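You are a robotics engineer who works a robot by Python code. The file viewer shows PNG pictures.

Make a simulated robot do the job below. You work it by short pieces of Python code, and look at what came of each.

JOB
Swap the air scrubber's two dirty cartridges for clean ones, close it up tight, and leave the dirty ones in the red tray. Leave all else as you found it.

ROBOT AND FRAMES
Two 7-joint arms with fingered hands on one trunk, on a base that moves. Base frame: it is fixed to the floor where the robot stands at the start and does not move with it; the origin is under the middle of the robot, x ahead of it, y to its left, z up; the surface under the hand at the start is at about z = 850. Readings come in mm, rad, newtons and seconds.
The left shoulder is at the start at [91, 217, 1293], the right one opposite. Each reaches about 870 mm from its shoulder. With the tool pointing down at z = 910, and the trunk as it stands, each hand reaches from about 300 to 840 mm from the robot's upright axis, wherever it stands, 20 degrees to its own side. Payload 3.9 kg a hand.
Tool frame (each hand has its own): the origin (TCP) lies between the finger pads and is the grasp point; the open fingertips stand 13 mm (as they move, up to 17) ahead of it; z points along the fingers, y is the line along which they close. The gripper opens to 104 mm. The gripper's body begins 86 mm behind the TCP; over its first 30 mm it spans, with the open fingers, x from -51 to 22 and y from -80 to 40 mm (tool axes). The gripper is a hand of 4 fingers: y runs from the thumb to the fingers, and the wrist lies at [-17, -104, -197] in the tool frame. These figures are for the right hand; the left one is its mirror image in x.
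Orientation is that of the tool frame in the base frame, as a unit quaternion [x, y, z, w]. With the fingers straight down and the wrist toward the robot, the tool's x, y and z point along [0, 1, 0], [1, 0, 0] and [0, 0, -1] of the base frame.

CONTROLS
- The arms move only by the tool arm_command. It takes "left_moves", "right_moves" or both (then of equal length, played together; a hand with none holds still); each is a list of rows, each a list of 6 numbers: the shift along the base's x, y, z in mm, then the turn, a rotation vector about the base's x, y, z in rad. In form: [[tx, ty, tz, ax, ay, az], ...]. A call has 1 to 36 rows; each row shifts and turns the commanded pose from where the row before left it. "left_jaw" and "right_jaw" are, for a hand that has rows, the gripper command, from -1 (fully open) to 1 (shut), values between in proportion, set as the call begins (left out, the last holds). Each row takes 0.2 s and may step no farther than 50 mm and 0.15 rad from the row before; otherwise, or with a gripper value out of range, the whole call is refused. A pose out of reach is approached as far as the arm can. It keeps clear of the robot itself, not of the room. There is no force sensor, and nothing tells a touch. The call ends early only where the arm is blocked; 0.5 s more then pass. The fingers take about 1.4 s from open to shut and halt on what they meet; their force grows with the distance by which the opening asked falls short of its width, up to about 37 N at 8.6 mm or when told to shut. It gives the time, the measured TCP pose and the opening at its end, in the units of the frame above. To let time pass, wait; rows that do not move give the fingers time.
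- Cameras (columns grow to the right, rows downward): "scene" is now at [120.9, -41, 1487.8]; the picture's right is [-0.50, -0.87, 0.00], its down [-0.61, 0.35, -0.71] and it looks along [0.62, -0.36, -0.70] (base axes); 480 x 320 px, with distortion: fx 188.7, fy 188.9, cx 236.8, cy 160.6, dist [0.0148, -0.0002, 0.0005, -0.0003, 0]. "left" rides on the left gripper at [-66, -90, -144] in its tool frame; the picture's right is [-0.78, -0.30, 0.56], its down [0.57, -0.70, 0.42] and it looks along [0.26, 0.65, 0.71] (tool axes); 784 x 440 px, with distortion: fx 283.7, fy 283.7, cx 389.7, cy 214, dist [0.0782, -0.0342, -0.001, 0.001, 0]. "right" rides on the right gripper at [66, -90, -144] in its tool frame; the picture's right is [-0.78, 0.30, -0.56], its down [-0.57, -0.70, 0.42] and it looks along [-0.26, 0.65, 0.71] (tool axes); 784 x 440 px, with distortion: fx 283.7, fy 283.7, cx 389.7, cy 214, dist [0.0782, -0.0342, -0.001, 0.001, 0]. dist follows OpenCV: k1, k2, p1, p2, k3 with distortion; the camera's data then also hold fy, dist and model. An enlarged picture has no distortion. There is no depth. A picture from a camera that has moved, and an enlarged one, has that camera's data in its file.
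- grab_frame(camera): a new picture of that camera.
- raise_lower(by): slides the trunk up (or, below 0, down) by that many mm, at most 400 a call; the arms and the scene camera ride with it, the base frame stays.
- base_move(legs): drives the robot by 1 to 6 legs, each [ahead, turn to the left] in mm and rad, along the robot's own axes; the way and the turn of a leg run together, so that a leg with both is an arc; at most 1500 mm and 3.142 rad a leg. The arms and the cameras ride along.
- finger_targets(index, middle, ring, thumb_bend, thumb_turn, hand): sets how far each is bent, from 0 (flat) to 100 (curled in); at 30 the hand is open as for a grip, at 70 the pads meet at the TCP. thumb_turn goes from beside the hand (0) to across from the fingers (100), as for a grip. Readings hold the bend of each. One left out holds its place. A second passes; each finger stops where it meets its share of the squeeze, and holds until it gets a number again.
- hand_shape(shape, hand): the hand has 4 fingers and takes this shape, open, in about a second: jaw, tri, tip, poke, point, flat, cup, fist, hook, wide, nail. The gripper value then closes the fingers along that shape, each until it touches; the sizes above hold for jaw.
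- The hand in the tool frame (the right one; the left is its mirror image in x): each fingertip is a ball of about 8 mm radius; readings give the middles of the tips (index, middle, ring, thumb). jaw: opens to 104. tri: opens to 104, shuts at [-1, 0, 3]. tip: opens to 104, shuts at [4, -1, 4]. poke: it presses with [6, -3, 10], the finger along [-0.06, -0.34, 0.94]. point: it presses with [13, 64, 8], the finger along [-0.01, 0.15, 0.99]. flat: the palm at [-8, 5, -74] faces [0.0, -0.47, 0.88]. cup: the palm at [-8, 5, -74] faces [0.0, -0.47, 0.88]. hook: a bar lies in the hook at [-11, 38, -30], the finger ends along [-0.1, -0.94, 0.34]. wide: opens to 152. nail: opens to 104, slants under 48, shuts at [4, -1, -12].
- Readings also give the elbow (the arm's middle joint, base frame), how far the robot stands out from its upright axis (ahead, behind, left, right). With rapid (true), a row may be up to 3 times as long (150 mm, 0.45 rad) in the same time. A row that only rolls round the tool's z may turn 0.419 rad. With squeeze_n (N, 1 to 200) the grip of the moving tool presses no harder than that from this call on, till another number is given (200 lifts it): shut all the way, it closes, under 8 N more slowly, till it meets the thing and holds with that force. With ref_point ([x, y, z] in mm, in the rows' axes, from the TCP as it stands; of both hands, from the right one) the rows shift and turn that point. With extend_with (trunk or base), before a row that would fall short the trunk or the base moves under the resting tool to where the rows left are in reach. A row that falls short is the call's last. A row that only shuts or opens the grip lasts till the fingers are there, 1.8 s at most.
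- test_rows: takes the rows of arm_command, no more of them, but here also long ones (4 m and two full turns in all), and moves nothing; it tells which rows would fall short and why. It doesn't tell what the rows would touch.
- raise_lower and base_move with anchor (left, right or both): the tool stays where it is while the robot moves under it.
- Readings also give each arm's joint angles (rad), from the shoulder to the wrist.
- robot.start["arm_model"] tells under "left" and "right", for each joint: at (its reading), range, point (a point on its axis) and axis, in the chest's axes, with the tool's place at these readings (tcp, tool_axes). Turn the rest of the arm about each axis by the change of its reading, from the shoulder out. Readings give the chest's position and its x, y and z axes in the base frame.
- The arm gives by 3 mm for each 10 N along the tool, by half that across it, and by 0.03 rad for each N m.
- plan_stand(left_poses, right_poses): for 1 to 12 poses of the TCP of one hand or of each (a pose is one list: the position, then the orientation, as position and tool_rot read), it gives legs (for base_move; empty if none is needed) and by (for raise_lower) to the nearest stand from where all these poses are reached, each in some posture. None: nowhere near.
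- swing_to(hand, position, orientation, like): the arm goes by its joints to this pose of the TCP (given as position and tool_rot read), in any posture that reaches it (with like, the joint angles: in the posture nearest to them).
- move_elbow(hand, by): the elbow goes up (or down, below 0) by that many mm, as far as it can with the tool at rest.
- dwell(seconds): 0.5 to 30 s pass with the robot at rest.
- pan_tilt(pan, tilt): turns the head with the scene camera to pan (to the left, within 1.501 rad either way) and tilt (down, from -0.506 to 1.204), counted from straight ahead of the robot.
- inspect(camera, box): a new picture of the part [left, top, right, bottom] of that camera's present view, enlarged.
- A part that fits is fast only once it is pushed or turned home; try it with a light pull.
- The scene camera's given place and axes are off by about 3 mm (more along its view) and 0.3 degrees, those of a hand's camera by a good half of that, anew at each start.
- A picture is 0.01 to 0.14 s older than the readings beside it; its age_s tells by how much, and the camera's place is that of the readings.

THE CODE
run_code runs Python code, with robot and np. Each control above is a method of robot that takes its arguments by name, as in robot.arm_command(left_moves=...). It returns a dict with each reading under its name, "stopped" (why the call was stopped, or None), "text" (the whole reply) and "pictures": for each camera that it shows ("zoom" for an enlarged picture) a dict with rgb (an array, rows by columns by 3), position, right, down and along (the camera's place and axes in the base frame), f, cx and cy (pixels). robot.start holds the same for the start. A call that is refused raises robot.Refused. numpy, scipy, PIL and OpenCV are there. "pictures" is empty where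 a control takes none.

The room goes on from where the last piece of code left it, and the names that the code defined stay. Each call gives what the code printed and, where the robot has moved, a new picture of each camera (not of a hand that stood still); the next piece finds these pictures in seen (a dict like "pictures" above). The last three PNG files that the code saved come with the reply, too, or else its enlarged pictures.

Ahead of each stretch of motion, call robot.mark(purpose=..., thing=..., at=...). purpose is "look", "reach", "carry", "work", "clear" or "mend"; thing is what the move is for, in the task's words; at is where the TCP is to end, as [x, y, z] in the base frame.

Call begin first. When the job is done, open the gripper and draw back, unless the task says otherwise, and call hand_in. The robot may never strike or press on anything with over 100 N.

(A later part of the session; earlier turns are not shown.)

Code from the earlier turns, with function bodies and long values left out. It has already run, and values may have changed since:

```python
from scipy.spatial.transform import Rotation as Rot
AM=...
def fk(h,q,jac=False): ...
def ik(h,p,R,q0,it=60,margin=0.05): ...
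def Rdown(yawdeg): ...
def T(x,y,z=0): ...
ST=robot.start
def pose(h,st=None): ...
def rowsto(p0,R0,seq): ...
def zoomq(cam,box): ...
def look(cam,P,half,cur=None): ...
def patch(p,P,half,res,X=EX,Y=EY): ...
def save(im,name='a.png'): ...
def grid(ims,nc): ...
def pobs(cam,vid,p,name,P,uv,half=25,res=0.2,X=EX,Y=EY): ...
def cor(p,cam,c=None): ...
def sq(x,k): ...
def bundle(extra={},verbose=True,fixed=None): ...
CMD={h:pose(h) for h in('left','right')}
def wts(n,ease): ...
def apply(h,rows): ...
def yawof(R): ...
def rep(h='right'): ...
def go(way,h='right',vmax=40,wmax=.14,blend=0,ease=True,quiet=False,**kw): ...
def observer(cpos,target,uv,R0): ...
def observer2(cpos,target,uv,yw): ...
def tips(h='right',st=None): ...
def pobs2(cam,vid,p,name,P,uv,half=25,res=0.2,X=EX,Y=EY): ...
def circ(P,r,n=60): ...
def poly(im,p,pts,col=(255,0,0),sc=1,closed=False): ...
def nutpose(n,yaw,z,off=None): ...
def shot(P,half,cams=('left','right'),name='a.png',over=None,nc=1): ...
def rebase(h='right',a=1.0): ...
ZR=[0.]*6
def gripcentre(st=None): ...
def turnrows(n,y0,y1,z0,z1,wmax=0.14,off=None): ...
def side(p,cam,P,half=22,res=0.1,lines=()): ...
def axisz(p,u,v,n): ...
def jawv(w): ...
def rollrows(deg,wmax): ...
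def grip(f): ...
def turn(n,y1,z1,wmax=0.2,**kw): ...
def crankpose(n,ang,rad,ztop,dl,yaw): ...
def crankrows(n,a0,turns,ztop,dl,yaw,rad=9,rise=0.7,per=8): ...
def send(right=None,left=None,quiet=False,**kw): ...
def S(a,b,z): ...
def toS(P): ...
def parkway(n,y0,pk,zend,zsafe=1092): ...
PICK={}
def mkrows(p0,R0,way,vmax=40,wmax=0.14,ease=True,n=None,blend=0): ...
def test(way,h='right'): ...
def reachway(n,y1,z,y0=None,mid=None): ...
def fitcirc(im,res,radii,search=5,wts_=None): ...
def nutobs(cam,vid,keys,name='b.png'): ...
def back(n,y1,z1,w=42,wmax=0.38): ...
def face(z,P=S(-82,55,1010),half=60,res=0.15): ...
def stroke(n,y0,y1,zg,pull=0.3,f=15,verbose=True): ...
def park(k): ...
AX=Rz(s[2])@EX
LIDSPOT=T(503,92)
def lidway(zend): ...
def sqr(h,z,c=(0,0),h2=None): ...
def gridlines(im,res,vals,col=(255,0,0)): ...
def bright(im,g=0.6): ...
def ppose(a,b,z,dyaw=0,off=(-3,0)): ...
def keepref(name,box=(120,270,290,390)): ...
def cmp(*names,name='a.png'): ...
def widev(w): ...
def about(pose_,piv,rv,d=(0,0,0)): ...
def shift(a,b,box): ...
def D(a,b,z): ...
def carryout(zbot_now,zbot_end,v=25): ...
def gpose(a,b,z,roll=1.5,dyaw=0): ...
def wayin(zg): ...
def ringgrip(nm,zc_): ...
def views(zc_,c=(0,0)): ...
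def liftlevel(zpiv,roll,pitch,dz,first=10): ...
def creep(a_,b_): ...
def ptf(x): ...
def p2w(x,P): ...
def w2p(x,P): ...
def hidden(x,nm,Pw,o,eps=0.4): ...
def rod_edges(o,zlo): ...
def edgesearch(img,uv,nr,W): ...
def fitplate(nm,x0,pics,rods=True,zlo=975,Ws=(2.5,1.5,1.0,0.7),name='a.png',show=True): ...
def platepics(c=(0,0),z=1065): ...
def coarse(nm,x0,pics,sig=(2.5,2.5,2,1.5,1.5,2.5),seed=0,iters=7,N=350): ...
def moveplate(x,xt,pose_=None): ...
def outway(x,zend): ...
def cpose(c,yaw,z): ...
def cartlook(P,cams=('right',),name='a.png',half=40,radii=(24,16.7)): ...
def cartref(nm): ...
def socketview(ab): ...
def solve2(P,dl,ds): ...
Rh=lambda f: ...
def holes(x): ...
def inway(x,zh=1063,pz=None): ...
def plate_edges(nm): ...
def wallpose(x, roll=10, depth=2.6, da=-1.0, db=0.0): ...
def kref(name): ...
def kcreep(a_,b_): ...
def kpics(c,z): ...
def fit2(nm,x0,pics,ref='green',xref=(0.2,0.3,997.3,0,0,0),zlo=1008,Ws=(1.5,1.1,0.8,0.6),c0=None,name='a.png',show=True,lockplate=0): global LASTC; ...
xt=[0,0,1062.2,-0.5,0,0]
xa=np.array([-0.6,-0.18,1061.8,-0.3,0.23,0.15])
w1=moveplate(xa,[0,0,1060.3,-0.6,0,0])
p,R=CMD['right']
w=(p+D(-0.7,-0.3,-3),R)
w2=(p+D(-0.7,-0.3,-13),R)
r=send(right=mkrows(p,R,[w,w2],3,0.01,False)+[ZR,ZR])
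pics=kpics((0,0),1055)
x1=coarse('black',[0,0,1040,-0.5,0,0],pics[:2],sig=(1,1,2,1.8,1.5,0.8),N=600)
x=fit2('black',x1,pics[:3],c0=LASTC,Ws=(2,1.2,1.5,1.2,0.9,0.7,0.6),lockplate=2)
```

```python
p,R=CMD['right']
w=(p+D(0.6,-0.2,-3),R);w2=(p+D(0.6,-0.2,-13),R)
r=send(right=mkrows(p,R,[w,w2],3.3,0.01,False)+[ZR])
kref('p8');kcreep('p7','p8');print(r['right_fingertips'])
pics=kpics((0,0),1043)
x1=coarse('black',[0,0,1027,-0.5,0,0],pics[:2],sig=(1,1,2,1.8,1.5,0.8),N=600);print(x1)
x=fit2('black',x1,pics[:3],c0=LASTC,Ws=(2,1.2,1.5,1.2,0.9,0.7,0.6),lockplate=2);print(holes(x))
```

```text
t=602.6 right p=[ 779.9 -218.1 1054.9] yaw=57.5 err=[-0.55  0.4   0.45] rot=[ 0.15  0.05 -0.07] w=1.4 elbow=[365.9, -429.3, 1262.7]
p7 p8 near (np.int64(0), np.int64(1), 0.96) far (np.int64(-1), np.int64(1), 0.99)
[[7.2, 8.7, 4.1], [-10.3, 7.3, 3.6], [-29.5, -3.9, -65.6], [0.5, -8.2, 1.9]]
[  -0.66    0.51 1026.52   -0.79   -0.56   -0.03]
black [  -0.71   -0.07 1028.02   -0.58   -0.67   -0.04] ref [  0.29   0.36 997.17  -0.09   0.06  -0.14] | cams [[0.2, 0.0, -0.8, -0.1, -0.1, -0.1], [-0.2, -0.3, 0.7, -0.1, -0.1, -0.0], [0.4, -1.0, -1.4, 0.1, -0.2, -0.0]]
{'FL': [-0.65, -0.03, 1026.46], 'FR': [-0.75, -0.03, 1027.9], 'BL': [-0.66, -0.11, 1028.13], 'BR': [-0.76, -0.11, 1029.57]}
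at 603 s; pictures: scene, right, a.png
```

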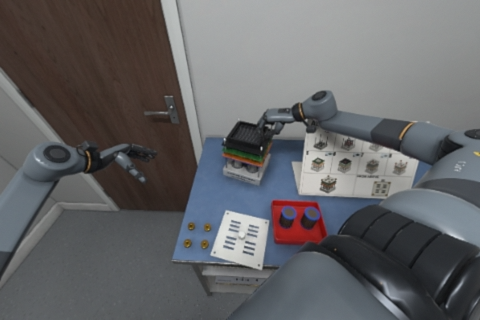

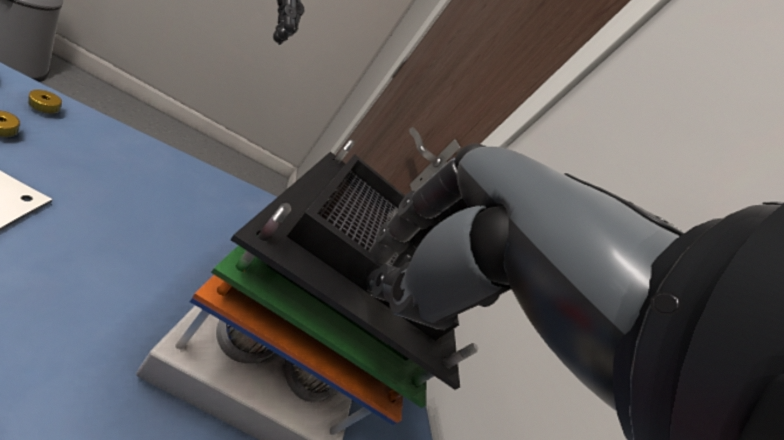

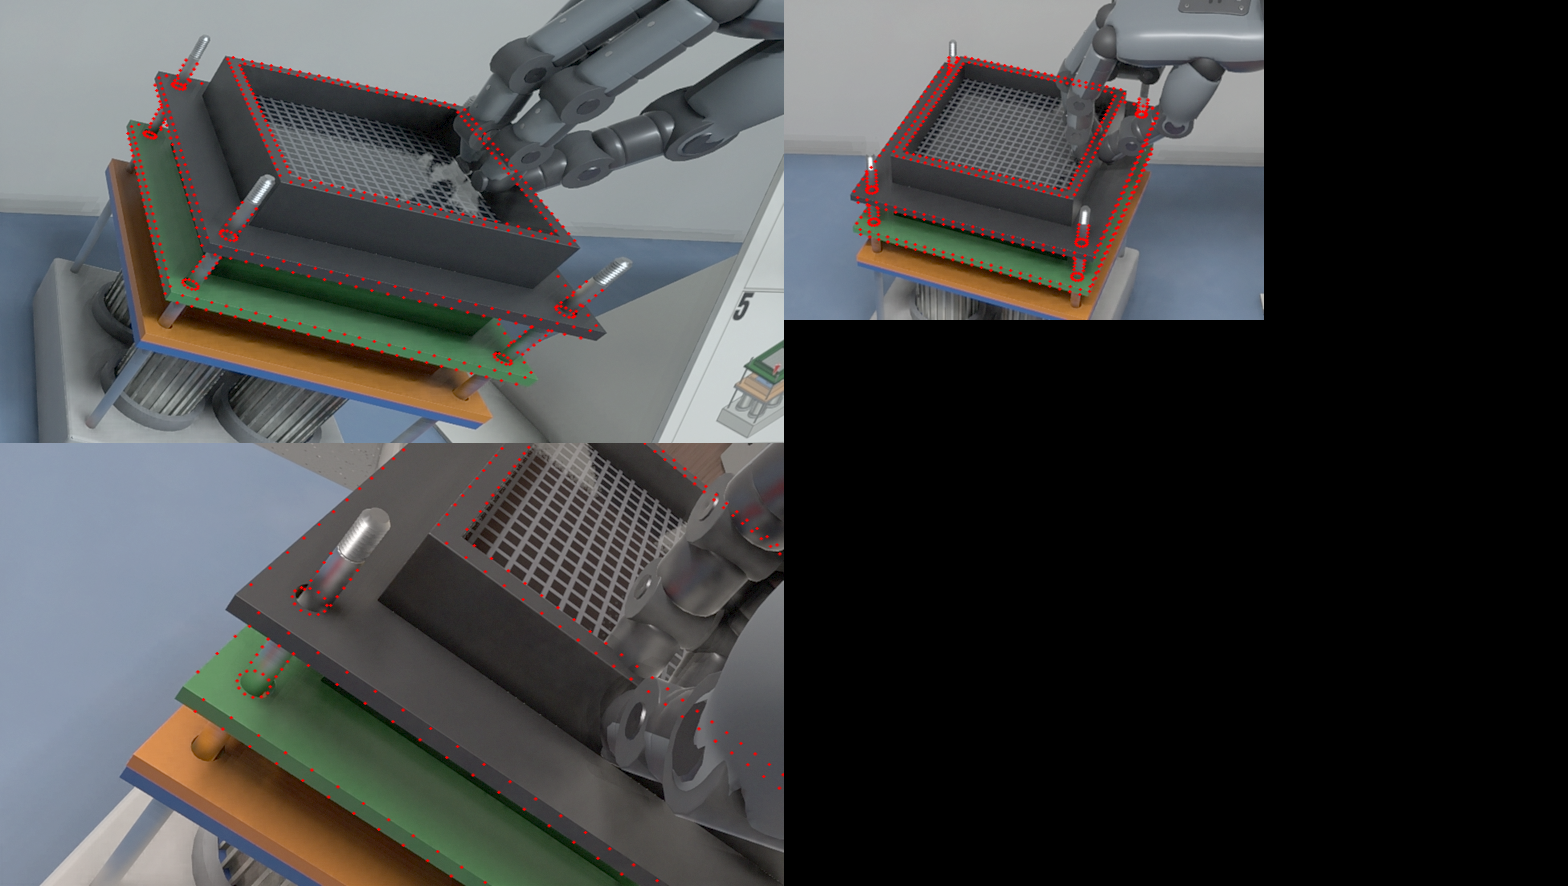

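```python
p,R=CMD['right']
w=(p+D(0.5,0,-4),R);w2=(p+D(0.5,0,-13.4),R)
r=send(right=mkrows(p,R,[w,w2],3.5,0.01,True)+[ZR])
kref('p9');kcreep('p8','p9');print(r['right_fingertips'])
pics=kpics((0,0),1032)
x1=coarse('black',[0,0,1015.3,0,0,0],pics[:2],sig=(1,1,1.5,1,1,0.8),N=500);print(x1)
x=fit2('black',x1,pics[:3],c0=LASTC,Ws=(2,1.2,1.5,1.2,0.9,0.7,0.6),lockplate=2);print(holes(x))
ls_=toS(LIDSPOT);print(ls_)
ps=[look('left',S(ls_[0],ls_[1],855),110),look('scene',S(ls_[0],ls_[1],855),110)]
x1=coarse('lid',[ls_[0],ls_[1],851.5,0,0,10],ps,sig=(3,3,1,0.3,0.3,2));print(x1)
xl=fitplate('lid',x1,ps,rods=False,Ws=(1.8,1.2,0.8),name='b.png')
```

```text
t=604.2 right p=[ 780.2 -218.  1041.9] yaw=57.5 err=[-0.65  0.8   0.85] rot=[ 0.15  0.05 -0.07] w=1.4 elbow=[365.7, -427.4, 1255.7]
p8 p9 near (np.int64(1), np.int64(-3), 0.94) far (np.int64(5), np.int64(-6), 0.99)
[[7.2, 8.7, 4.1], [-10.3, 7.3, 3.6], [-29.5, -3.9, -65.6], [0.5, -8.2, 1.9]]
[   0.03   -0.12 1013.86   -0.33   -0.07    0.03]
black [  -0.21   -0.58 1014.83   -0.25   -0.06   -0.13] ref [  0.78   0.66 997.23  -0.06   0.02   0.03] | cams [[0.2, 0.1, -0.5, -0.1, -0.1, -0.1], [-0.2, -0.3, 0.6, -0.1, -0.1, -0.1], [0.6, -1.3, -0.5, 0.1, -0.2, -0.0]]
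{'FL': [-0.05, -0.43, 1014.44], 'FR': [-0.37, -0.42, 1015.07], 'BL': [-0.05, -0.74, 1014.59], 'BR': [-0.37, -0.74, 1015.22]}
[-315.46  -93.23    0.  ]
[-312.44  -92.1   849.96    0.14   -1.21    7.3 ]
lid a,b,z,roll,pitch,yaw [-314.9   -89.19  857.97    0.12   -0.12    7.4 ] | cams [[0.5, 0.2, -0.4, 0.1, -0.2, 0.1], [-0.4, -0.1, 0.5, -0.2, 0.2, -0.1]]
at 604 s; pictures: scene, right, a.png, b.png
```

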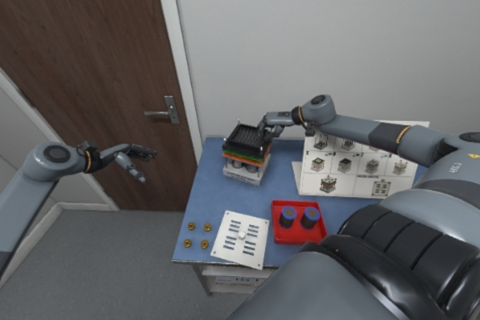

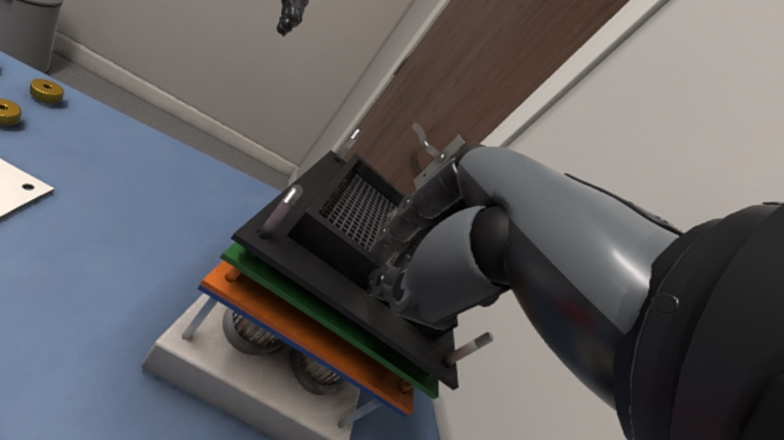

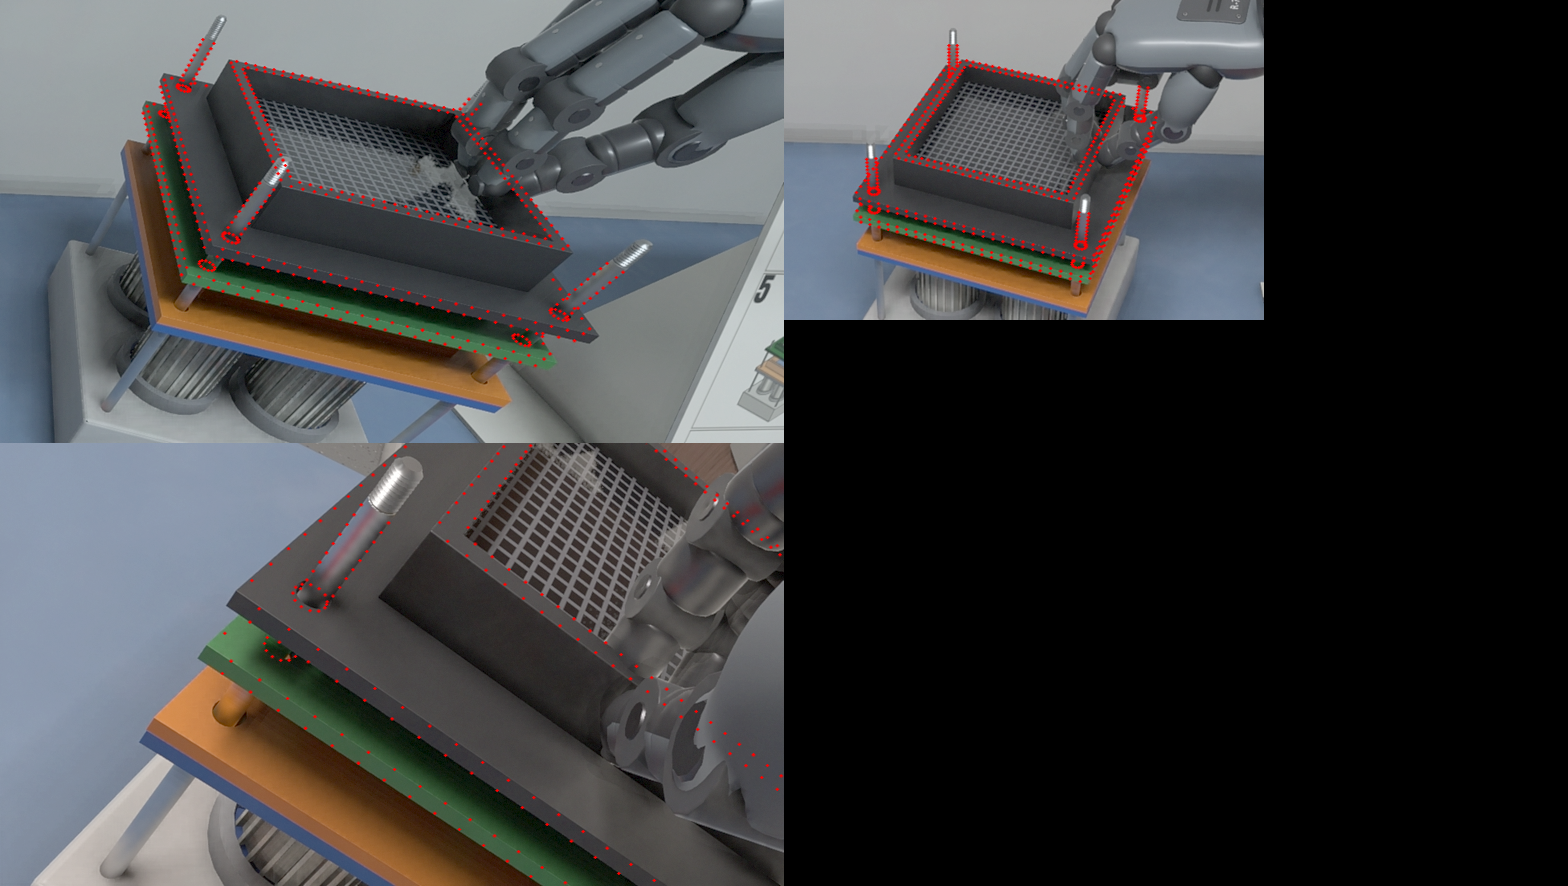

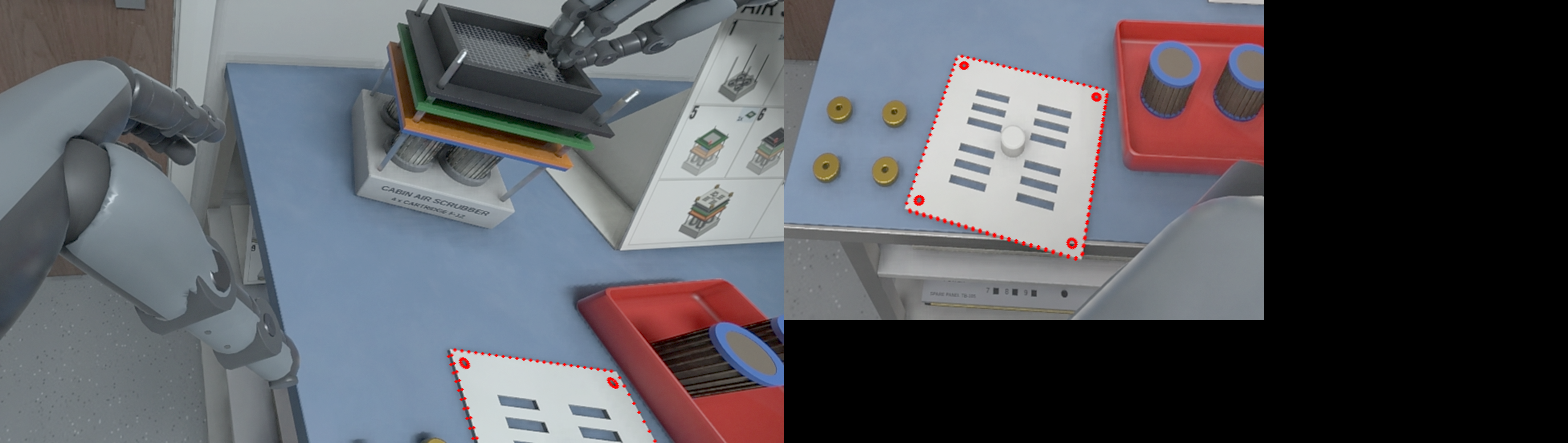

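```python
xl=fitplate('lid',[-312.9,-91.5,851.5,0,0,7.4],ps[1:],rods=False,Ws=(1.5,1.0,0.8),show=False)
kl=S(-313.3,-91.3,878);print(kl,PICK['lid'])
YLT=98+7.4
gl=nutpose(kl,YLT,870.5)
robot.mark(purpose='clear',thing='black filter frame',at=[780,-218,1085])
p0,R0=CMD['right']
way=[(p0+[0,0,28],R0,10),(p0+D(-15,10,52),Rot.from_rotvec(np.radians(-4)*AX).as_matrix()@R0,20),(T(670,85,1096),Rdown(82)),(T(560,95,990),Rdown(101)),(gl[0]+[0,0,60],gl[1],30),(gl[0]+[0,0,26],gl[1],16)]
t=test(way+[gl]);print(t);assert 'every' in t
r=send(right=[[0,0,0.3,0,0,0],[0,0,0.5,0,0,0],[0,0,1.5,0,0,0],[0,0,4,0,0,0],[0,0,8,0,0,0]],right_jaw=jawv(20));print(r['right_fingertips'])
robot.mark(purpose='reach',thing='lid',at=[float(v) for v in gl[0]])
r=send(right=mkrows(*CMD['right'],way,38,0.13,True,blend=0.6)+[ZR],right_jaw=jawv(42));print(gripcentre())
out=cartlook(kl,cams=('right','scene'),half=25,radii=(12,));print(out)
ps=[look('left',S(0,0,1017),95),look('scene',S(0,0,1017),95)]
x=fit2('black',[0,0,1015,0,0,0],ps,name='b.png');print(holes(x))
```

```text
lid a,b,z,roll,pitch,yaw [-316.1   -93.2   857.81   -0.05    0.01    7.36] | cams [[-0.0, 0.0, 0.0, -0.0, 0.0, -0.0]]
[511.11 -56.16 878.  ] (array([507.77, -57.3 , 869.6 ]), array([509.1, -56.8, 868.3]))
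every row is in reach
t=606.9 right p=[ 780.8 -218.1 1057. ] yaw=57.5 err=[-0.05  0.7   1.65] rot=[ 0.26  0.01 -0.07] w=20.5 elbow=[369.5, -429.5, 1261.5]
[[8.1, 16.8, 4.1], [-11.1, 18.0, 2.9], [-29.9, -6.8, -53.2], [-0.8, -19.0, 3.0]]
t=611.0 right p=[510.2 -57.7 897.2] yaw=105.3 err=[-0.42 -0.68  0.7 ] rot=[ 0.11  0.02 -0.11] w=41.1 elbow=[466.2, -329.4, 1380.1]
(array([-2.19,  0.05]), np.float64(30.317924346089068), array([3.9, 4.4, 2.6]))
right [-2.  -3.1]
scene [-2.1 -0.6]
{'right': array([509.11, -59.26, 878.  ]), 'scene': array([509.01, -56.76, 878.  ])}
black [  -3.08   -0.72 1017.12   -0.02   -0.43   -0.02] ref [  0.58   0.3  997.19  -0.1    0.01   0.09] | cams [[0.5, -0.3, -0.4, -0.1, -0.1, -0.1], [-0.2, -0.1, 0.5, -0.1, -0.1, -0.0], [0.0, 0.0, 0.0, 0.0, 0.0, 0.0]]
{'FL': [-3.05, -0.7, 1016.55], 'FR': [-3.11, -0.7, 1016.61], 'BL': [-3.05, -0.75, 1017.63], 'BR': [-3.11, -0.75, 1017.7]}
at 611 s; pictures: scene, right, a.png, b.png
```

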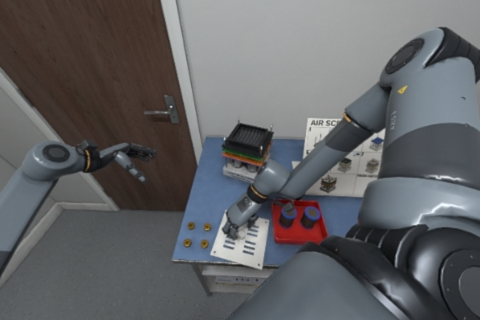

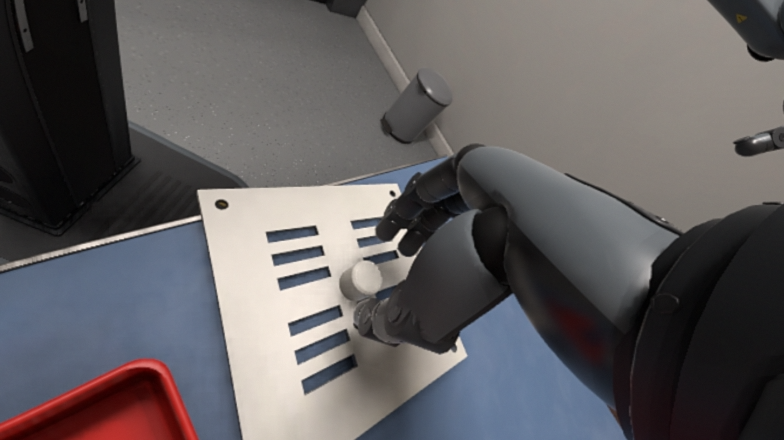

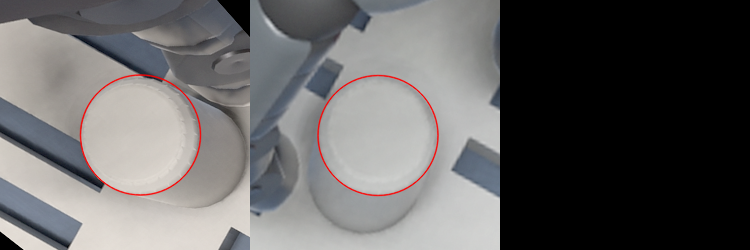

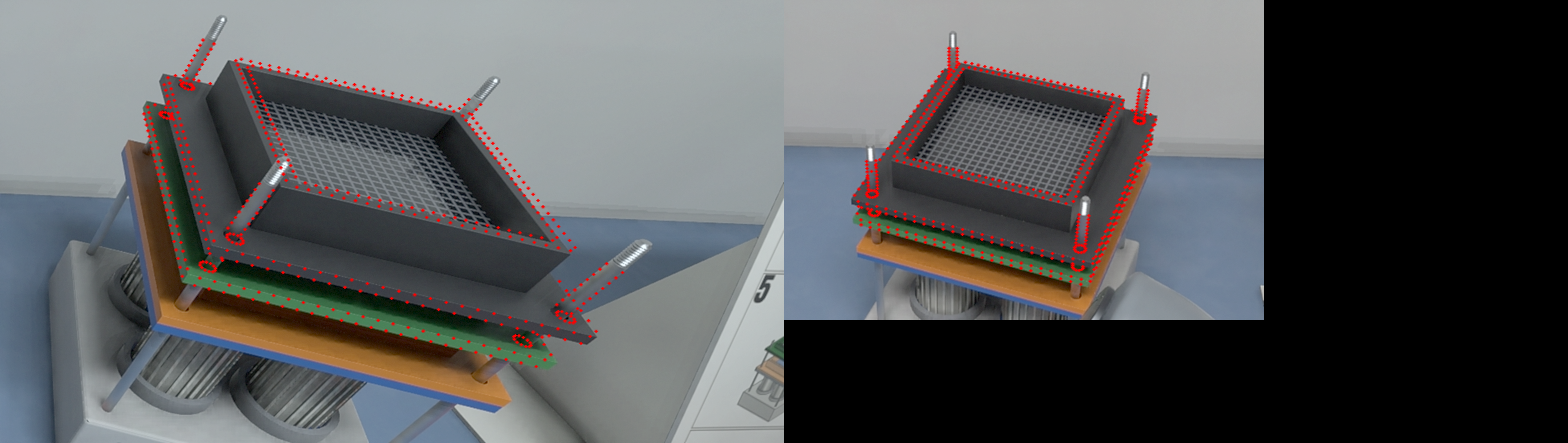

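```python
p,R=CMD['right']
r=send(right=mkrows(p,R,[(p+[-0.9,0,-27],R)],8,0.1,True))
r=send(right=[ZR],right_jaw=1,squeeze_n=25);print(r['right_fingertips'],gripcentre())
robot.mark(purpose='carry',thing='lid',at=[816.5,-170.5,1063])
rebase(a=0.4);p,R=CMD['right']
way=[(p+[0,0,8],R,5),(p+[0,0,30],R,14),(T(545,98,975),Rdown(YLT-1),28)]
print(test(way))
r=send(right=mkrows(p,R,way,28,0.05,True,blend=0.5)+[ZR]);print(r['right_fingertips'])
c=toS(pose('right')[0]);print(c)
def lpics(c,z):
    ps=[look('left',S(c[0],c[1],z),100),look('scene',S(c[0],c[1],z),100)]
    for box in([150,130,450,330],[170,280,520,440]):
        p=zoomq('right',box);p['cam']='right';ps.append(p)
    return ps
pics=lpics(c,c[2]-18)
x1=coarse('lid',[c[0],c[1],c[2]-19,0,0,6],pics,sig=(2,2,2,1.5,1.5,2),N=600);print(x1)
x=fitplate('lid',x1,pics,rods=False,Ws=(1.8,1.2,0.8))
print([w2p(x,t)[0] for t in tips()])
```

```text
t=612.3 right p=[509.1 -55.9 869.2] yaw=105.3 err=[-0.62  1.12 -0.3 ] rot=[ 0.11  0.02 -0.11] w=41.1 elbow=[495.0, -281.0, 1390.4]
t=613.8 right p=[509.4 -56.  869.4] yaw=105.3 err=[-0.32  1.02 -0.1 ] rot=[ 0.13 -0.1  -0.11] w=19.0 elbow=[495.0, -281.0, 1390.4]
[[8.1, 15.8, 4.1], [-11.7, 13.9, 4.3], [-29.9, -6.8, -53.2], [0.3, -20.7, 2.5]] (array([-0.23, -1.5 ]), np.float64(19.204182770637413), array([4.1, 4.3, 2.5]))
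every row is in reach
t=616.2 right p=[549.7 -64.3 976.2] yaw=104.2 err=[-0.47 -1.56  1.2 ] rot=[ 0.21  0.14 -0.15] w=13.6 elbow=[439.6, -281.7, 1465.0]
[[8.1, 14.5, 3.8], [-10.8, 13.2, 3.1], [-30.3, -5.6, -63.8], [-0.8, -16.9, 2.8]]
[-277.49  -74.77  976.2 ]
[-276.23  -73.47  956.73    0.35   -2.14    4.41]
lid a,b,z,roll,pitch,yaw [-276.03  -72.9   957.3     0.06   -2.27    4.43] | cams [[0.7, 0.3, -0.4, 0.1, -0.2, -0.0], [-0.1, 0.1, 0.5, -0.0, 0.0, 0.0], [0.1, -0.0, -0.2, 0.0, -0.0, -0.0], [0.5, 0.1, 0.4, -0.0, -0.1, 0.0]]
[array([-17.09,   2.33,  15.87]), array([-3.12, 15.15, 16.01]), array([26.83, 16.11, 81.67]), array([ 11.83, -12.82,  15.55])]
at 616 s; pictures: scene, right, a.png
```

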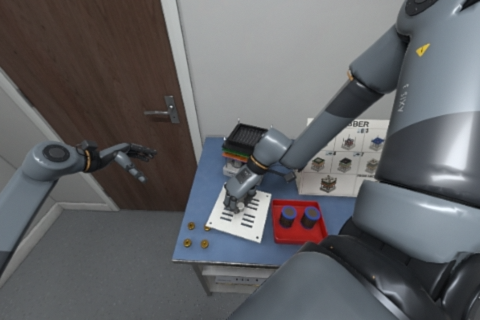

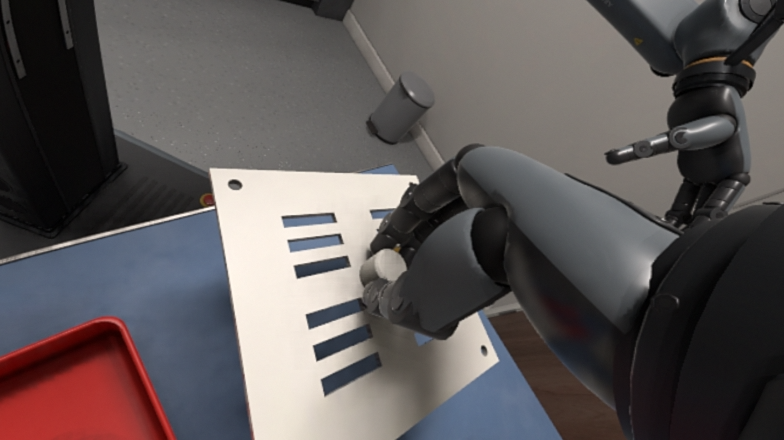

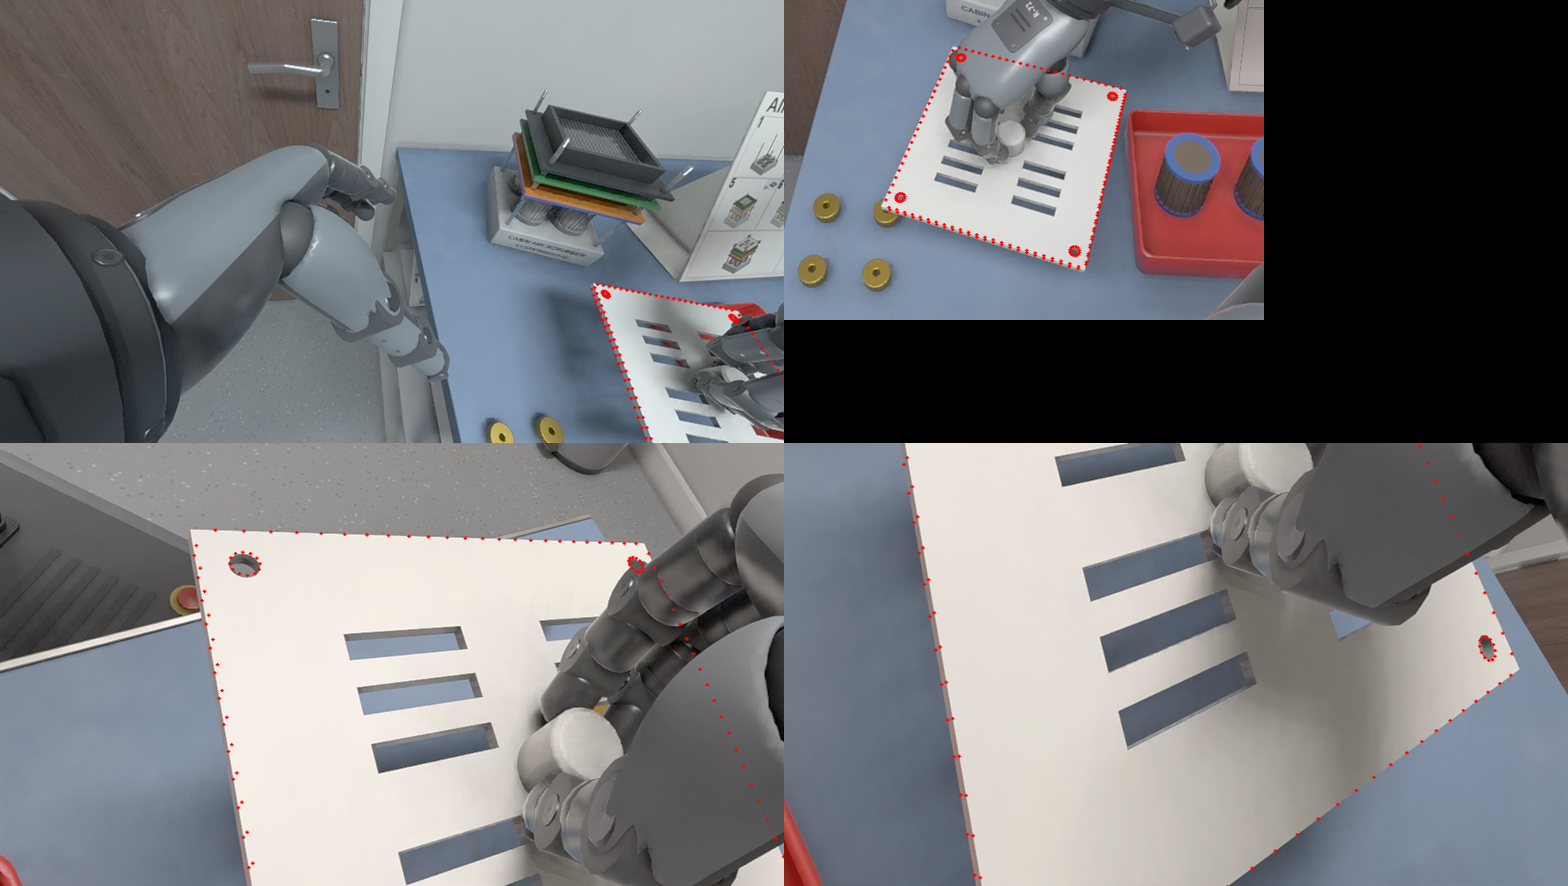

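```python
pz=pose('right');rebase(a=0.5);keepref('l1')
way=[moveplate(x,[-196,-28,1077,0,0,1.5],pz)+(30,),moveplate(x,[0,0,1077,0,0,0.3],pz)+(28,),moveplate(x,[0,0,1064.5,0,0,0.3],pz)+(7,)]
t=test(way+[moveplate(x,[0,0,1042,0,0,0],pz)]);print(t);assert 'every' in t
r=send(right=mkrows(*CMD['right'],way,28,0.05,True,blend=0.5)+[ZR]);print(r['right_fingertips'])
pics=lpics((0,0),1052)
x1=coarse('lid',[0,0,1064,0,0,0],pics,sig=(2,2,2,1.2,1.2,1.5),N=600);print(x1)
x=fitplate('lid',x1,pics,rods=True,zlo=1020,Ws=(1.8,1.2,0.8));print(holes(x))
```

```text
right hand would fall short: row 2, 3, 4 (row 2: joint 1, 2 at its end (1 is at the shoulder); short by 24.0 mm and 0.0 rad; another posture of the ar
Traceback (most recent call last):
  File "code152", line 4, in <module>
    t=test(way+[moveplate(x,[0,0,1042,0,0,0],pz)]);print(t);assert 'every' in t
                                                                   ^^^^^^^^^^^^
AssertionError
at 616 s; pictures: scene, 1232_zoom.png, 1233_zoom.png
```

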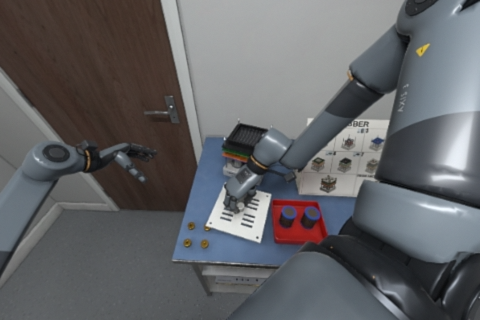

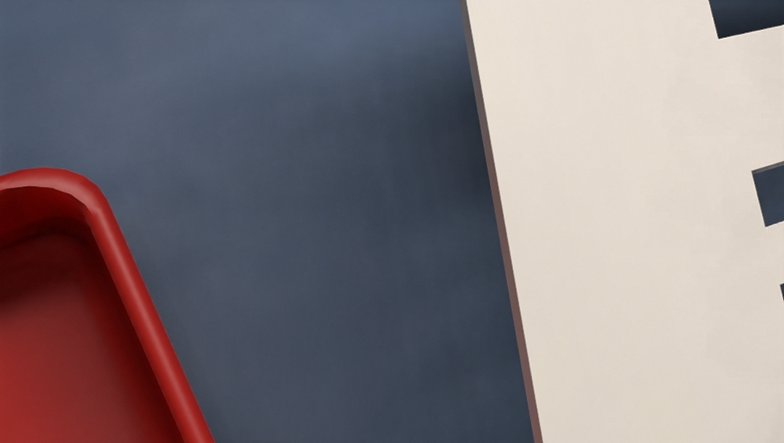

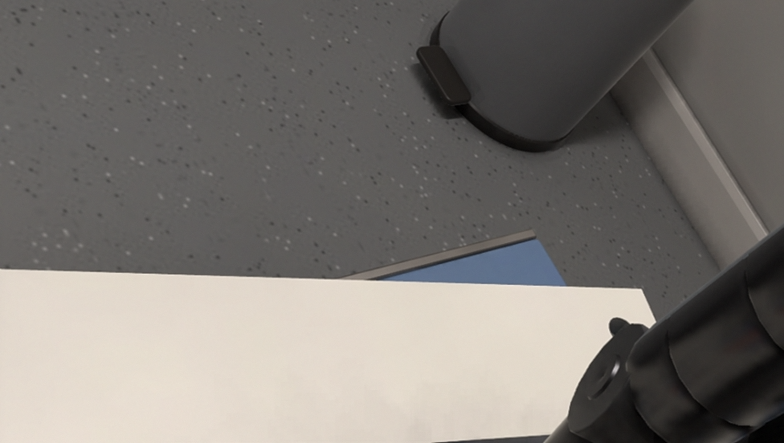

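```python
print(robot.test_rows(right_moves=rowsto(*CMD['right'],[w[:2] for w in way]))['text'])
print(ST['right_joint angles'],ST['right_elbow'],AM['right']['rng'].tolist())
fin=[moveplate(x,[0,0,1077,0,0,0.3],pz),moveplate(x,[0,0,1042,0,0,0],pz)]
for L in ([[-175,-10,1000],[-150,0,1077]],[[-200,40,990],[-185,60,1077]],[[-200,-60,975],[-185,-50,1077]],[[-196,100,990],[-185,100,1077]]):
    w=[moveplate(x,l+[0,0,1.5],pz) for l in L]+fin
    print(L,robot.test_rows(right_moves=rowsto(*CMD['right'],w))['text'][:330])
```

```text
right hand would fall short: row 2, 3 (row 2: joint 1, 2 at its end (1 is at the shoulder); short by 24.0 mm and 0.0 rad; another posture of the arm reaches the last pose; with extend_with the robot looks for a place from which the rows are in reach)
right fingertips at the last pose, as now bent (base frame): [[805.0, -157.0, 1080.0], [824.0, -155.0, 1081.0], [848.0, -172.0, 1146.0], [819.0, -187.0, 1081.0]]
[-0.557, 2.517, -0.251, 2.297, 0.459, 0.531, 0.63] [439.6, -281.7, 1465.0] [[-1.15192, 2.96706], [-0.40143, 2.56563], [-2.56563, 2.56563], [0.03491, 2.51327], [-2.86234, 2.86234], [-2.00713, 2.00713], [-3.00197, 3.00197]]
[[-175, -10, 1000], [-150, 0, 1077]] right hand would fall short: row 3, 4 (row 3: joint 1, 2 at its end (1 is at the shoulder); short by 26.0 mm and 0.0 rad; another posture of the arm reaches the last pose; with extend_with the robot looks for a place from which the rows are in reach)
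right fingertips at the last pose, as now bent (base frame): [[805.0, -157.0, 1
[[-200, 40, 990], [-185, 60, 1077]] right hand would fall short: row 3, 4 (row 3: joint 1, 2 at its end (1 is at the shoulder); short by 37.0 mm and 0.0 rad; another posture of the arm reaches the last pose; with extend_with the robot looks for a place from which the rows are in reach)
right fingertips at the last pose, as now bent (base frame): [[805.0, -157.0, 1
[[-200, -60, 975], [-185, -50, 1077]] right hand would fall short: row 3, 4 (row 3: joint 1, 2 at its end (1 is at the shoulder); short by 23.0 mm and 0.0 rad; another posture of the arm reaches the last pose; with extend_with the robot looks for a place from which the rows are in reach)
right fingertips at the last pose, as now bent (base frame): [[805.0, -157.0, 1
[[-196, 100, 990], [-185, 100, 1077]] right hand would fall short: row 1, 3, 4 (row 1: joint 1, 2 at its end (1 is at the shoulder); short by 25.0 mm and 0.017 rad; another posture of the arm reaches the last pose; with extend_with the robot looks for a place from which the rows are in reach)
right fingertips at the last pose, as now bent (base frame): [[805.0, -157
at 616 s; pictures: scene
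```

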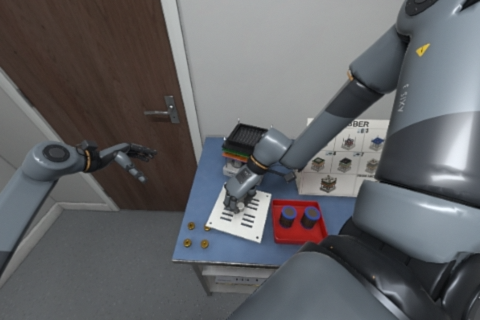

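```python
q=np.array(ST['right_joint angles'],float);p0,R0=fk('right',q)[:2]
print(p0,pose('right')[0])
for sgn in (1,-1):
    q=np.array(ST['right_joint angles'],float);prev=None;print('dir',sgn)
    for k in range(61):
        pp,RR,J,ex=fk('right',q,True)
        n=np.linalg.svd(J)[2][-1]
        if prev is None: n=n*np.sign(n[0])*sgn
        elif n@prev<0: n=-n
        prev=n
        if k%6==0: print(q.round(2),np.array(ex).round(0).tolist() if np.size(ex)<4 else np.array(ex)[3].round(0))
        e=np.r_[p0-pp,200*Rot.from_matrix(R0@RR.T).as_rotvec()]
        q=q+0.06*n+np.linalg.pinv(J)@e
```

```text
[ 358.04 -251.   -293.48] [549.7 -64.3 976.2]
dir 1
[-0.56  2.52 -0.25  2.3   0.46  0.53  0.63] [ 172. -409.  194.]
[-0.55  2.39 -0.23  2.25  0.2   0.51  0.84] [ 155. -436.  175.]
[-0.56  2.26 -0.19  2.2  -0.06  0.53  1.05] [ 139. -458.  153.]
[-0.6   2.14 -0.1   2.15 -0.3   0.57  1.25] [ 124. -476.  128.]
[-0.73  2.04  0.08  2.11 -0.49  0.61  1.4 ] [ 111. -488.  106.]
[-0.96  1.99  0.33  2.08 -0.56  0.64  1.46] [ 106. -493.   96.]
[-1.21  1.98  0.59  2.06 -0.6   0.65  1.48] [ 104. -494.   91.]
[-1.47  1.97  0.84  2.04 -0.63  0.66  1.49] [ 102. -494.   88.]
[-1.72  1.97  1.09  2.03 -0.66  0.67  1.5 ] [ 101. -495.   86.]
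[-1.98  1.97  1.35  2.02 -0.69  0.68  1.51] [ 100. -495.   85.]
[-2.23  1.97  1.6   2.02 -0.72  0.68  1.52] [  99. -496.   83.]
dir -1
[-0.56  2.52 -0.25  2.3   0.46  0.53  0.63] [ 172. -409.  194.]
[-0.57  2.67 -0.26  2.33  0.72  0.59  0.44] [ 192. -375.  211.]
[-0.6   2.84 -0.26  2.36  0.96  0.69  0.28] [ 215. -331.  223.]
[-0.65  3.06 -0.28  2.37  1.17  0.85  0.16] [ 240. -275.  224.]
[-0.71  3.29 -0.3   2.38  1.34  1.04  0.09] [ 262. -214.  210.]
[-0.78  3.52 -0.35  2.38  1.49  1.25  0.06] [ 279. -154.  179.]
[-0.88  3.75 -0.42  2.37  1.62  1.46  0.06] [ 287. -103.  135.]
[-1.01  3.95 -0.52  2.36  1.75  1.67  0.08] [286. -63.  82.]
[-1.18  4.12 -0.66  2.34  1.89  1.85  0.12] [278. -38.  28.]
[-1.38  4.25 -0.83  2.33  2.02  2.    0.18] [266. -27. -21.]
[-1.6   4.33 -1.03  2.31  2.16  2.11  0.25] [251. -24. -62.]
at 616 s; pictures: none, as the robot has not moved
```

```python
qn=np.array(ST['right_joint angles'],float)
for q2 in np.arange(1.4,2.3,0.1):
    q=qn.copy();q[1]=q2;J=fk('right',q,True)[2];print(round(q2,2),round(np.degrees(np.arccos(J[3:,0]@J[3:,2]/4e4)),1),end=' | ')
print();print(AM['right']['ax'][0],AM['right']['pt'][:4])
CH=np.array(ST['chest position']);CR=np.array(ST['chest axes']).T
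def toC(p,R): return CR.T@(p-CH),CR.T@R
def fromC(p,R): return CH+CR@p,CR@R
print(fromC(*fk('right',qn))[0])
def tr(w): 
    t=robot.test_rows(right_moves=rowsto(*CMD['right'],[a[:2] for a in w]))['text'];return 'OK' if 'every' in t else t[:120]
for L in ([[-250,-30,957,-35],[-190,-10,1077,-35]],[[-250,-30,957,-50],[-190,-10,1077,-50]],[[-196,0,930,-40],[-180,0,1077,-40]],[[-190,-20,900,0],[-180,-20,1077,0]],[[-200,-28,1077,-45]],[[-200,-28,1077,-80]],[[-250,-130,990,0],[-150,-100,1077,0]]):
    w=[moveplate(x,l[:3]+[0,0,l[3]],pz) for l in L]+fin
    print(L,tr(w))
```

```text
1.4 27.0 | 1.5 21.2 | 1.6 15.5 | 1.7 9.8 | 1.8 4.1 | 1.9 1.7 | 2.0 7.4 | 2.1 13.1 | 2.2 18.9 | 
[-0.   -0.96  0.3 ] [[  69.8 -153.4    0.1]
 [  73.6 -222.8    0.4]
 [  83.7 -303.3  -30.2]
 [ 128.1 -496.5  -81.1]]
[549.47 -65.12 976.02]
[[-250, -30, 957, -35], [-190, -10, 1077, -35]] right hand would fall short: row 3, 4 (row 3: joint 1, 2 at its end (1 is at the shoulder); short by 18.0 mm and 0.052 r
[[-250, -30, 957, -50], [-190, -10, 1077, -50]] right hand would fall short: row 3, 4 (row 3: joint 1, 2 at its end (1 is at the shoulder); short by 15.0 mm and 0.07 ra
[[-196, 0, 930, -40], [-180, 0, 1077, -40]] right hand would fall short: row 3, 4 (row 3: joint 1, 2 at its end (1 is at the shoulder); short by 18.0 mm and 0.07 ra
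[[-190, -20, 900, 0], [-180, -20, 1077, 0]] right hand would fall short: row 3, 4 (row 3: joint 1, 2 at its end (1 is at the shoulder); short by 24.0 mm and 0.0 rad
[[-200, -28, 1077, -45]] right hand would fall short: row 2, 3 (row 2: joint 1, 2 at its end (1 is at the shoulder); short by 16.0 mm and 0.07 ra
[[-200, -28, 1077, -80]] right hand would fall short: row 1, 2, 3 (row 1: joint 2, 4 at its end (1 is at the shoulder); short by 20.0 mm and 0.19
[[-250, -130, 990, 0], [-150, -100, 1077, 0]] right hand would fall short: row 3, 4 (row 3: joint 1, 2 at its end (1 is at the shoulder); short by 22.0 mm and 0.0 rad
at 616 s; pictures: scene
```

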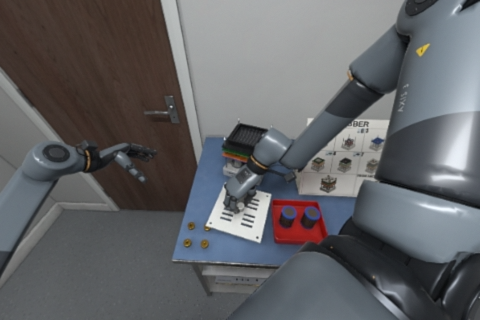

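```python
def family(p,R,q0,n=40,step=0.08):
    pc,Rc=toC(p,R);q,ok=ik('right',pc,Rc,q0,it=120);out=[]
    if not ok: return out
    for sgn in(1,-1):
        qq=q.copy();prev=None
        for k in range(n):
            for _ in range(2):
                pp,RR,J,P=fk('right',qq,True);qq=qq+np.linalg.pinv(J)@np.r_[pc-pp,200*Rot.from_matrix(Rc@RR.T).as_rotvec()]
            if (qq<AM['right']['rng'][:,0]+0.05).any() or (qq>AM['right']['rng'][:,1]-0.05).any(): break
            out.append(qq.copy());nn=np.linalg.svd(J)[2][-1]
            nn=nn*sgn if prev is None else nn*np.sign(nn@prev);prev=nn;qq=qq+step*nn
    return out
def swingsim(qa,qb):
    pa,Ra=fromC(*fk('right',qa));pb,Rb_=fromC(*fk('right',qb));dev=0;tl=0;path=[]
    for u in np.linspace(0,1,21):
        p,R=fromC(*fk('right',qa+(qb-qa)*u));d=pb-pa;t=np.clip((p-pa)@d/max(d@d,1),0,1)
        dev=max(dev,np.linalg.norm(p-pa-t*d));tl=max(tl,np.degrees(np.arccos(-R[2,2])));path.append(toS(p))
    return dev,tl,np.array(path)
for l in ([-276,-73,957,4],[-230,-45,1040,3],[-196,-28,1077,1.5]):
    pt=moveplate(x,l[:3]+[0,0,l[3]],pz)
    F=family(*pt,[1.2,1.6,-1.5,2.0,1.5,-0.3,0]) or family(*pt,[0.8,1.5,-1.2,2.0,0,0.5,1.4])
    F2=family(*pt,[0.8,1.5,-1.2,2.0,-0.8,0.8,1.7])
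    res=sorted([(swingsim(qn,q)[:2],q.round(2).tolist()) for q in F+F2 if q[1]<1.87])
    print(l,len(F),len(F2))
    for r_ in res[:3]: print('  ',np.round(r_[0],1),r_[1])
for dx in (0,-20,-40,-60):
    for dy in (0,-40):
        p=pz[0]+CR@np.array([dx,dy,0.]);F=family(p,pz[1],qn,n=60,step=0.06)
        e=[(fromC(fk('right',q,True)[3][3],np.eye(3))[0][2],q) for q in F];e.sort(key=lambda a:a[0])
        print(dx,dy,toS(p).round(0),'lowest elbow',round(e[0][0]),e[0][1].round(2))
```

```text
[-276, -73, 957, 4] 59 63
   [25.9  5. ] [-0.1, 1.82, -0.46, 2.08, -0.75, 0.76, 1.61]
   [26.3  4.7] [-0.05, 1.83, -0.52, 2.09, -0.73, 0.74, 1.59]
   [26.3  5.4] [-0.14, 1.8, -0.41, 2.08, -0.78, 0.77, 1.63]
[-230, -45, 1040, 3] 50 65
   [29.3  7.5] [-0.12, 1.86, -0.22, 1.95, -0.66, 0.98, 1.69]
   [32.7  8. ] [-0.13, 1.82, -0.18, 1.95, -0.7, 1.0, 1.72]
   [36.2  8.6] [-0.14, 1.78, -0.15, 1.94, -0.74, 1.02, 1.75]
[-196, -28, 1077, 1.5] 62 61
   [10.7  8.6] [0.54, 1.87, -0.79, 1.86, -0.62, 1.08, 1.71]
   [11.9  8.5] [0.49, 1.86, -0.73, 1.86, -0.63, 1.08, 1.72]
   [13.8  8.5] [0.43, 1.86, -0.68, 1.85, -0.64, 1.09, 1.72]
0 0 [-277.  -75.  976.] lowest elbow 1364 [-1.06  1.99  0.44  2.07 -0.58  0.64  1.47]
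0 -40 [-243.  -95.  976.] lowest elbow 1358 [ 1.42  1.96 -2.1   2.09 -0.69  0.75  1.41]
-20 0 [-287.  -92.  976.] lowest elbow 1358 [ 1.37  1.96 -2.05  2.21 -0.78  0.66  1.53]
-20 -40 [-253. -112.  976.] lowest elbow 1353 [ 1.69  2.04 -2.38  2.13 -0.78  0.77  1.43]
-40 0 [-297. -109.  976.] lowest elbow 1354 [ 1.64  2.04 -2.34  2.25 -0.87  0.68  1.55]
-40 -40 [-263. -129.  976.] lowest elbow 1342 [ 1.81  2.14 -2.5   2.16 -0.89  0.81  1.47]
-60 0 [-307. -127.  976.] lowest elbow 1342 [ 1.8   2.15 -2.51  2.28 -0.99  0.73  1.59]
-60 -40 [-273. -147.  976.] lowest elbow 1333 [ 1.82  2.24 -2.51  2.2  -0.97  0.85  1.49]
at 616 s; pictures: none, as the robot has not moved
```

```python
pt=moveplate(x,[-205,-30,1080,0,0,1.5],pz)
F=family(*pt,[0.54,1.87,-0.79,1.86,-0.62,1.08,1.71],n=30)
F.sort(key=lambda q:q[0])
for q in F[::3]:
    d,tl,path=swingsim(qn,q);print(q.round(2),round(d),round(tl,1),'max a',path[:,0].max().round(0),'elbow',fromC(fk('right',q,True)[3][3],np.eye(3))[0].round(0))
for l in fin:
    F2=family(*l,[1.2,1.5,-1.3,1.3,-0.6,1.1,1.7],n=25);F2.sort(key=lambda q:q[0]);print([q.round(2).tolist() for q in F2[::10]])
```

```text
[ 0.05  1.63 -0.13  1.82 -0.88  1.23  1.9 ] 47 11.3 max a -206.0 elbow [ 419. -405. 1285.]
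[ 0.05  1.54 -0.07  1.81 -0.97  1.29  1.95] 55 12.5 max a -206.0 elbow [ 421. -404. 1261.]
[ 0.06  1.45 -0.02  1.81 -1.06  1.36  2.  ] 62 13.8 max a -206.0 elbow [ 423. -401. 1236.]
[ 0.08  1.35  0.03  1.8  -1.14  1.43  2.04] 70 15.0 max a -206.0 elbow [ 424. -395. 1211.]
[ 0.1   1.26  0.08  1.79 -1.22  1.51  2.07] 77 16.3 max a -206.0 elbow [ 426. -387. 1186.]
[ 0.13  1.82 -0.33  1.86 -0.69  1.11  1.78] 29 8.8 max a -206.0 elbow [ 416. -399. 1335.]
[ 0.16  1.02  0.19  1.79 -1.42  1.71  2.12] 96 19.5 max a -206.0 elbow [ 432. -354. 1130.]
[ 0.18  0.92  0.24  1.79 -1.5   1.8   2.13] 103 20.7 max a -206.0 elbow [ 434. -337. 1110.]
[ 0.27  1.87 -0.5   1.88 -0.63  1.08  1.74] 19 8.2 max a -206.0 elbow [ 416. -395. 1348.]
[ 0.42  1.89 -0.67  1.89 -0.61  1.06  1.72] 12 8.1 max a -206.0 elbow [ 416. -394. 1354.]
[ 0.53  1.9  -0.79  1.9  -0.61  1.06  1.71] 8 8.2 max a -206.0 elbow [ 416. -393. 1357.]
[ 0.7   1.9  -0.96  1.91 -0.61  1.05  1.71] 8 8.5 max a -206.0 elbow [ 416. -392. 1359.]
[ 0.87  1.91 -1.14  1.92 -0.61  1.05  1.7 ] 11 9.0 max a -206.0 elbow [ 416. -392. 1361.]
[ 1.03  1.91 -1.31  1.92 -0.61  1.05  1.7 ] 16 9.6 max a -203.0 elbow [ 416. -392. 1363.]
[ 1.2   1.91 -1.48  1.92 -0.62  1.05  1.7 ] 22 10.3 max a -198.0 elbow [ 416. -391. 1364.]
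[ 1.36  1.91 -1.65  1.92 -0.63  1.04  1.69] 28 11.1 max a -193.0 elbow [ 416. -391. 1365.]
[ 1.53  1.91 -1.83  1.92 -0.64  1.04  1.69] 34 12.0 max a -187.0 elbow [ 416. -390. 1366.]
[ 1.7   1.91 -2.    1.92 -0.64  1.04  1.69] 39 13.0 max a -181.0 elbow [ 416. -390. 1368.]
[ 1.87  1.91 -2.17  1.91 -0.65  1.04  1.68] 45 14.1 max a -176.0 elbow [ 416. -389. 1369.]
[ 2.03  1.91 -2.34  1.91 -0.65  1.04  1.68] 50 15.2 max a -170.0 elbow [ 416. -389. 1371.]
[[0.72, 1.03, 0.0, 0.79, -1.65, 1.9, 1.56], [0.79, 1.25, -0.54, 0.81, -1.15, 1.71, 1.53], [1.02, 1.41, -1.14, 0.88, -0.74, 1.56, 1.44], [1.33, 1.47, -1.7, 0.93, -0.46, 1.46, 1.35], [1.69, 1.43, -2.32, 0.99, -0.15, 1.4, 1.21]]
[[0.67, 1.01, -0.01, 0.79, -1.64, 1.84, 1.52], [0.74, 1.23, -0.56, 0.81, -1.14, 1.65, 1.49], [0.96, 1.39, -1.15, 0.88, -0.73, 1.5, 1.41], [1.27, 1.44, -1.71, 0.93, -0.43, 1.41, 1.3], [1.62, 1.4, -2.32, 0.99, -0.1, 1.34, 1.16]]
at 616 s; pictures: none, as the robot has not moved
```

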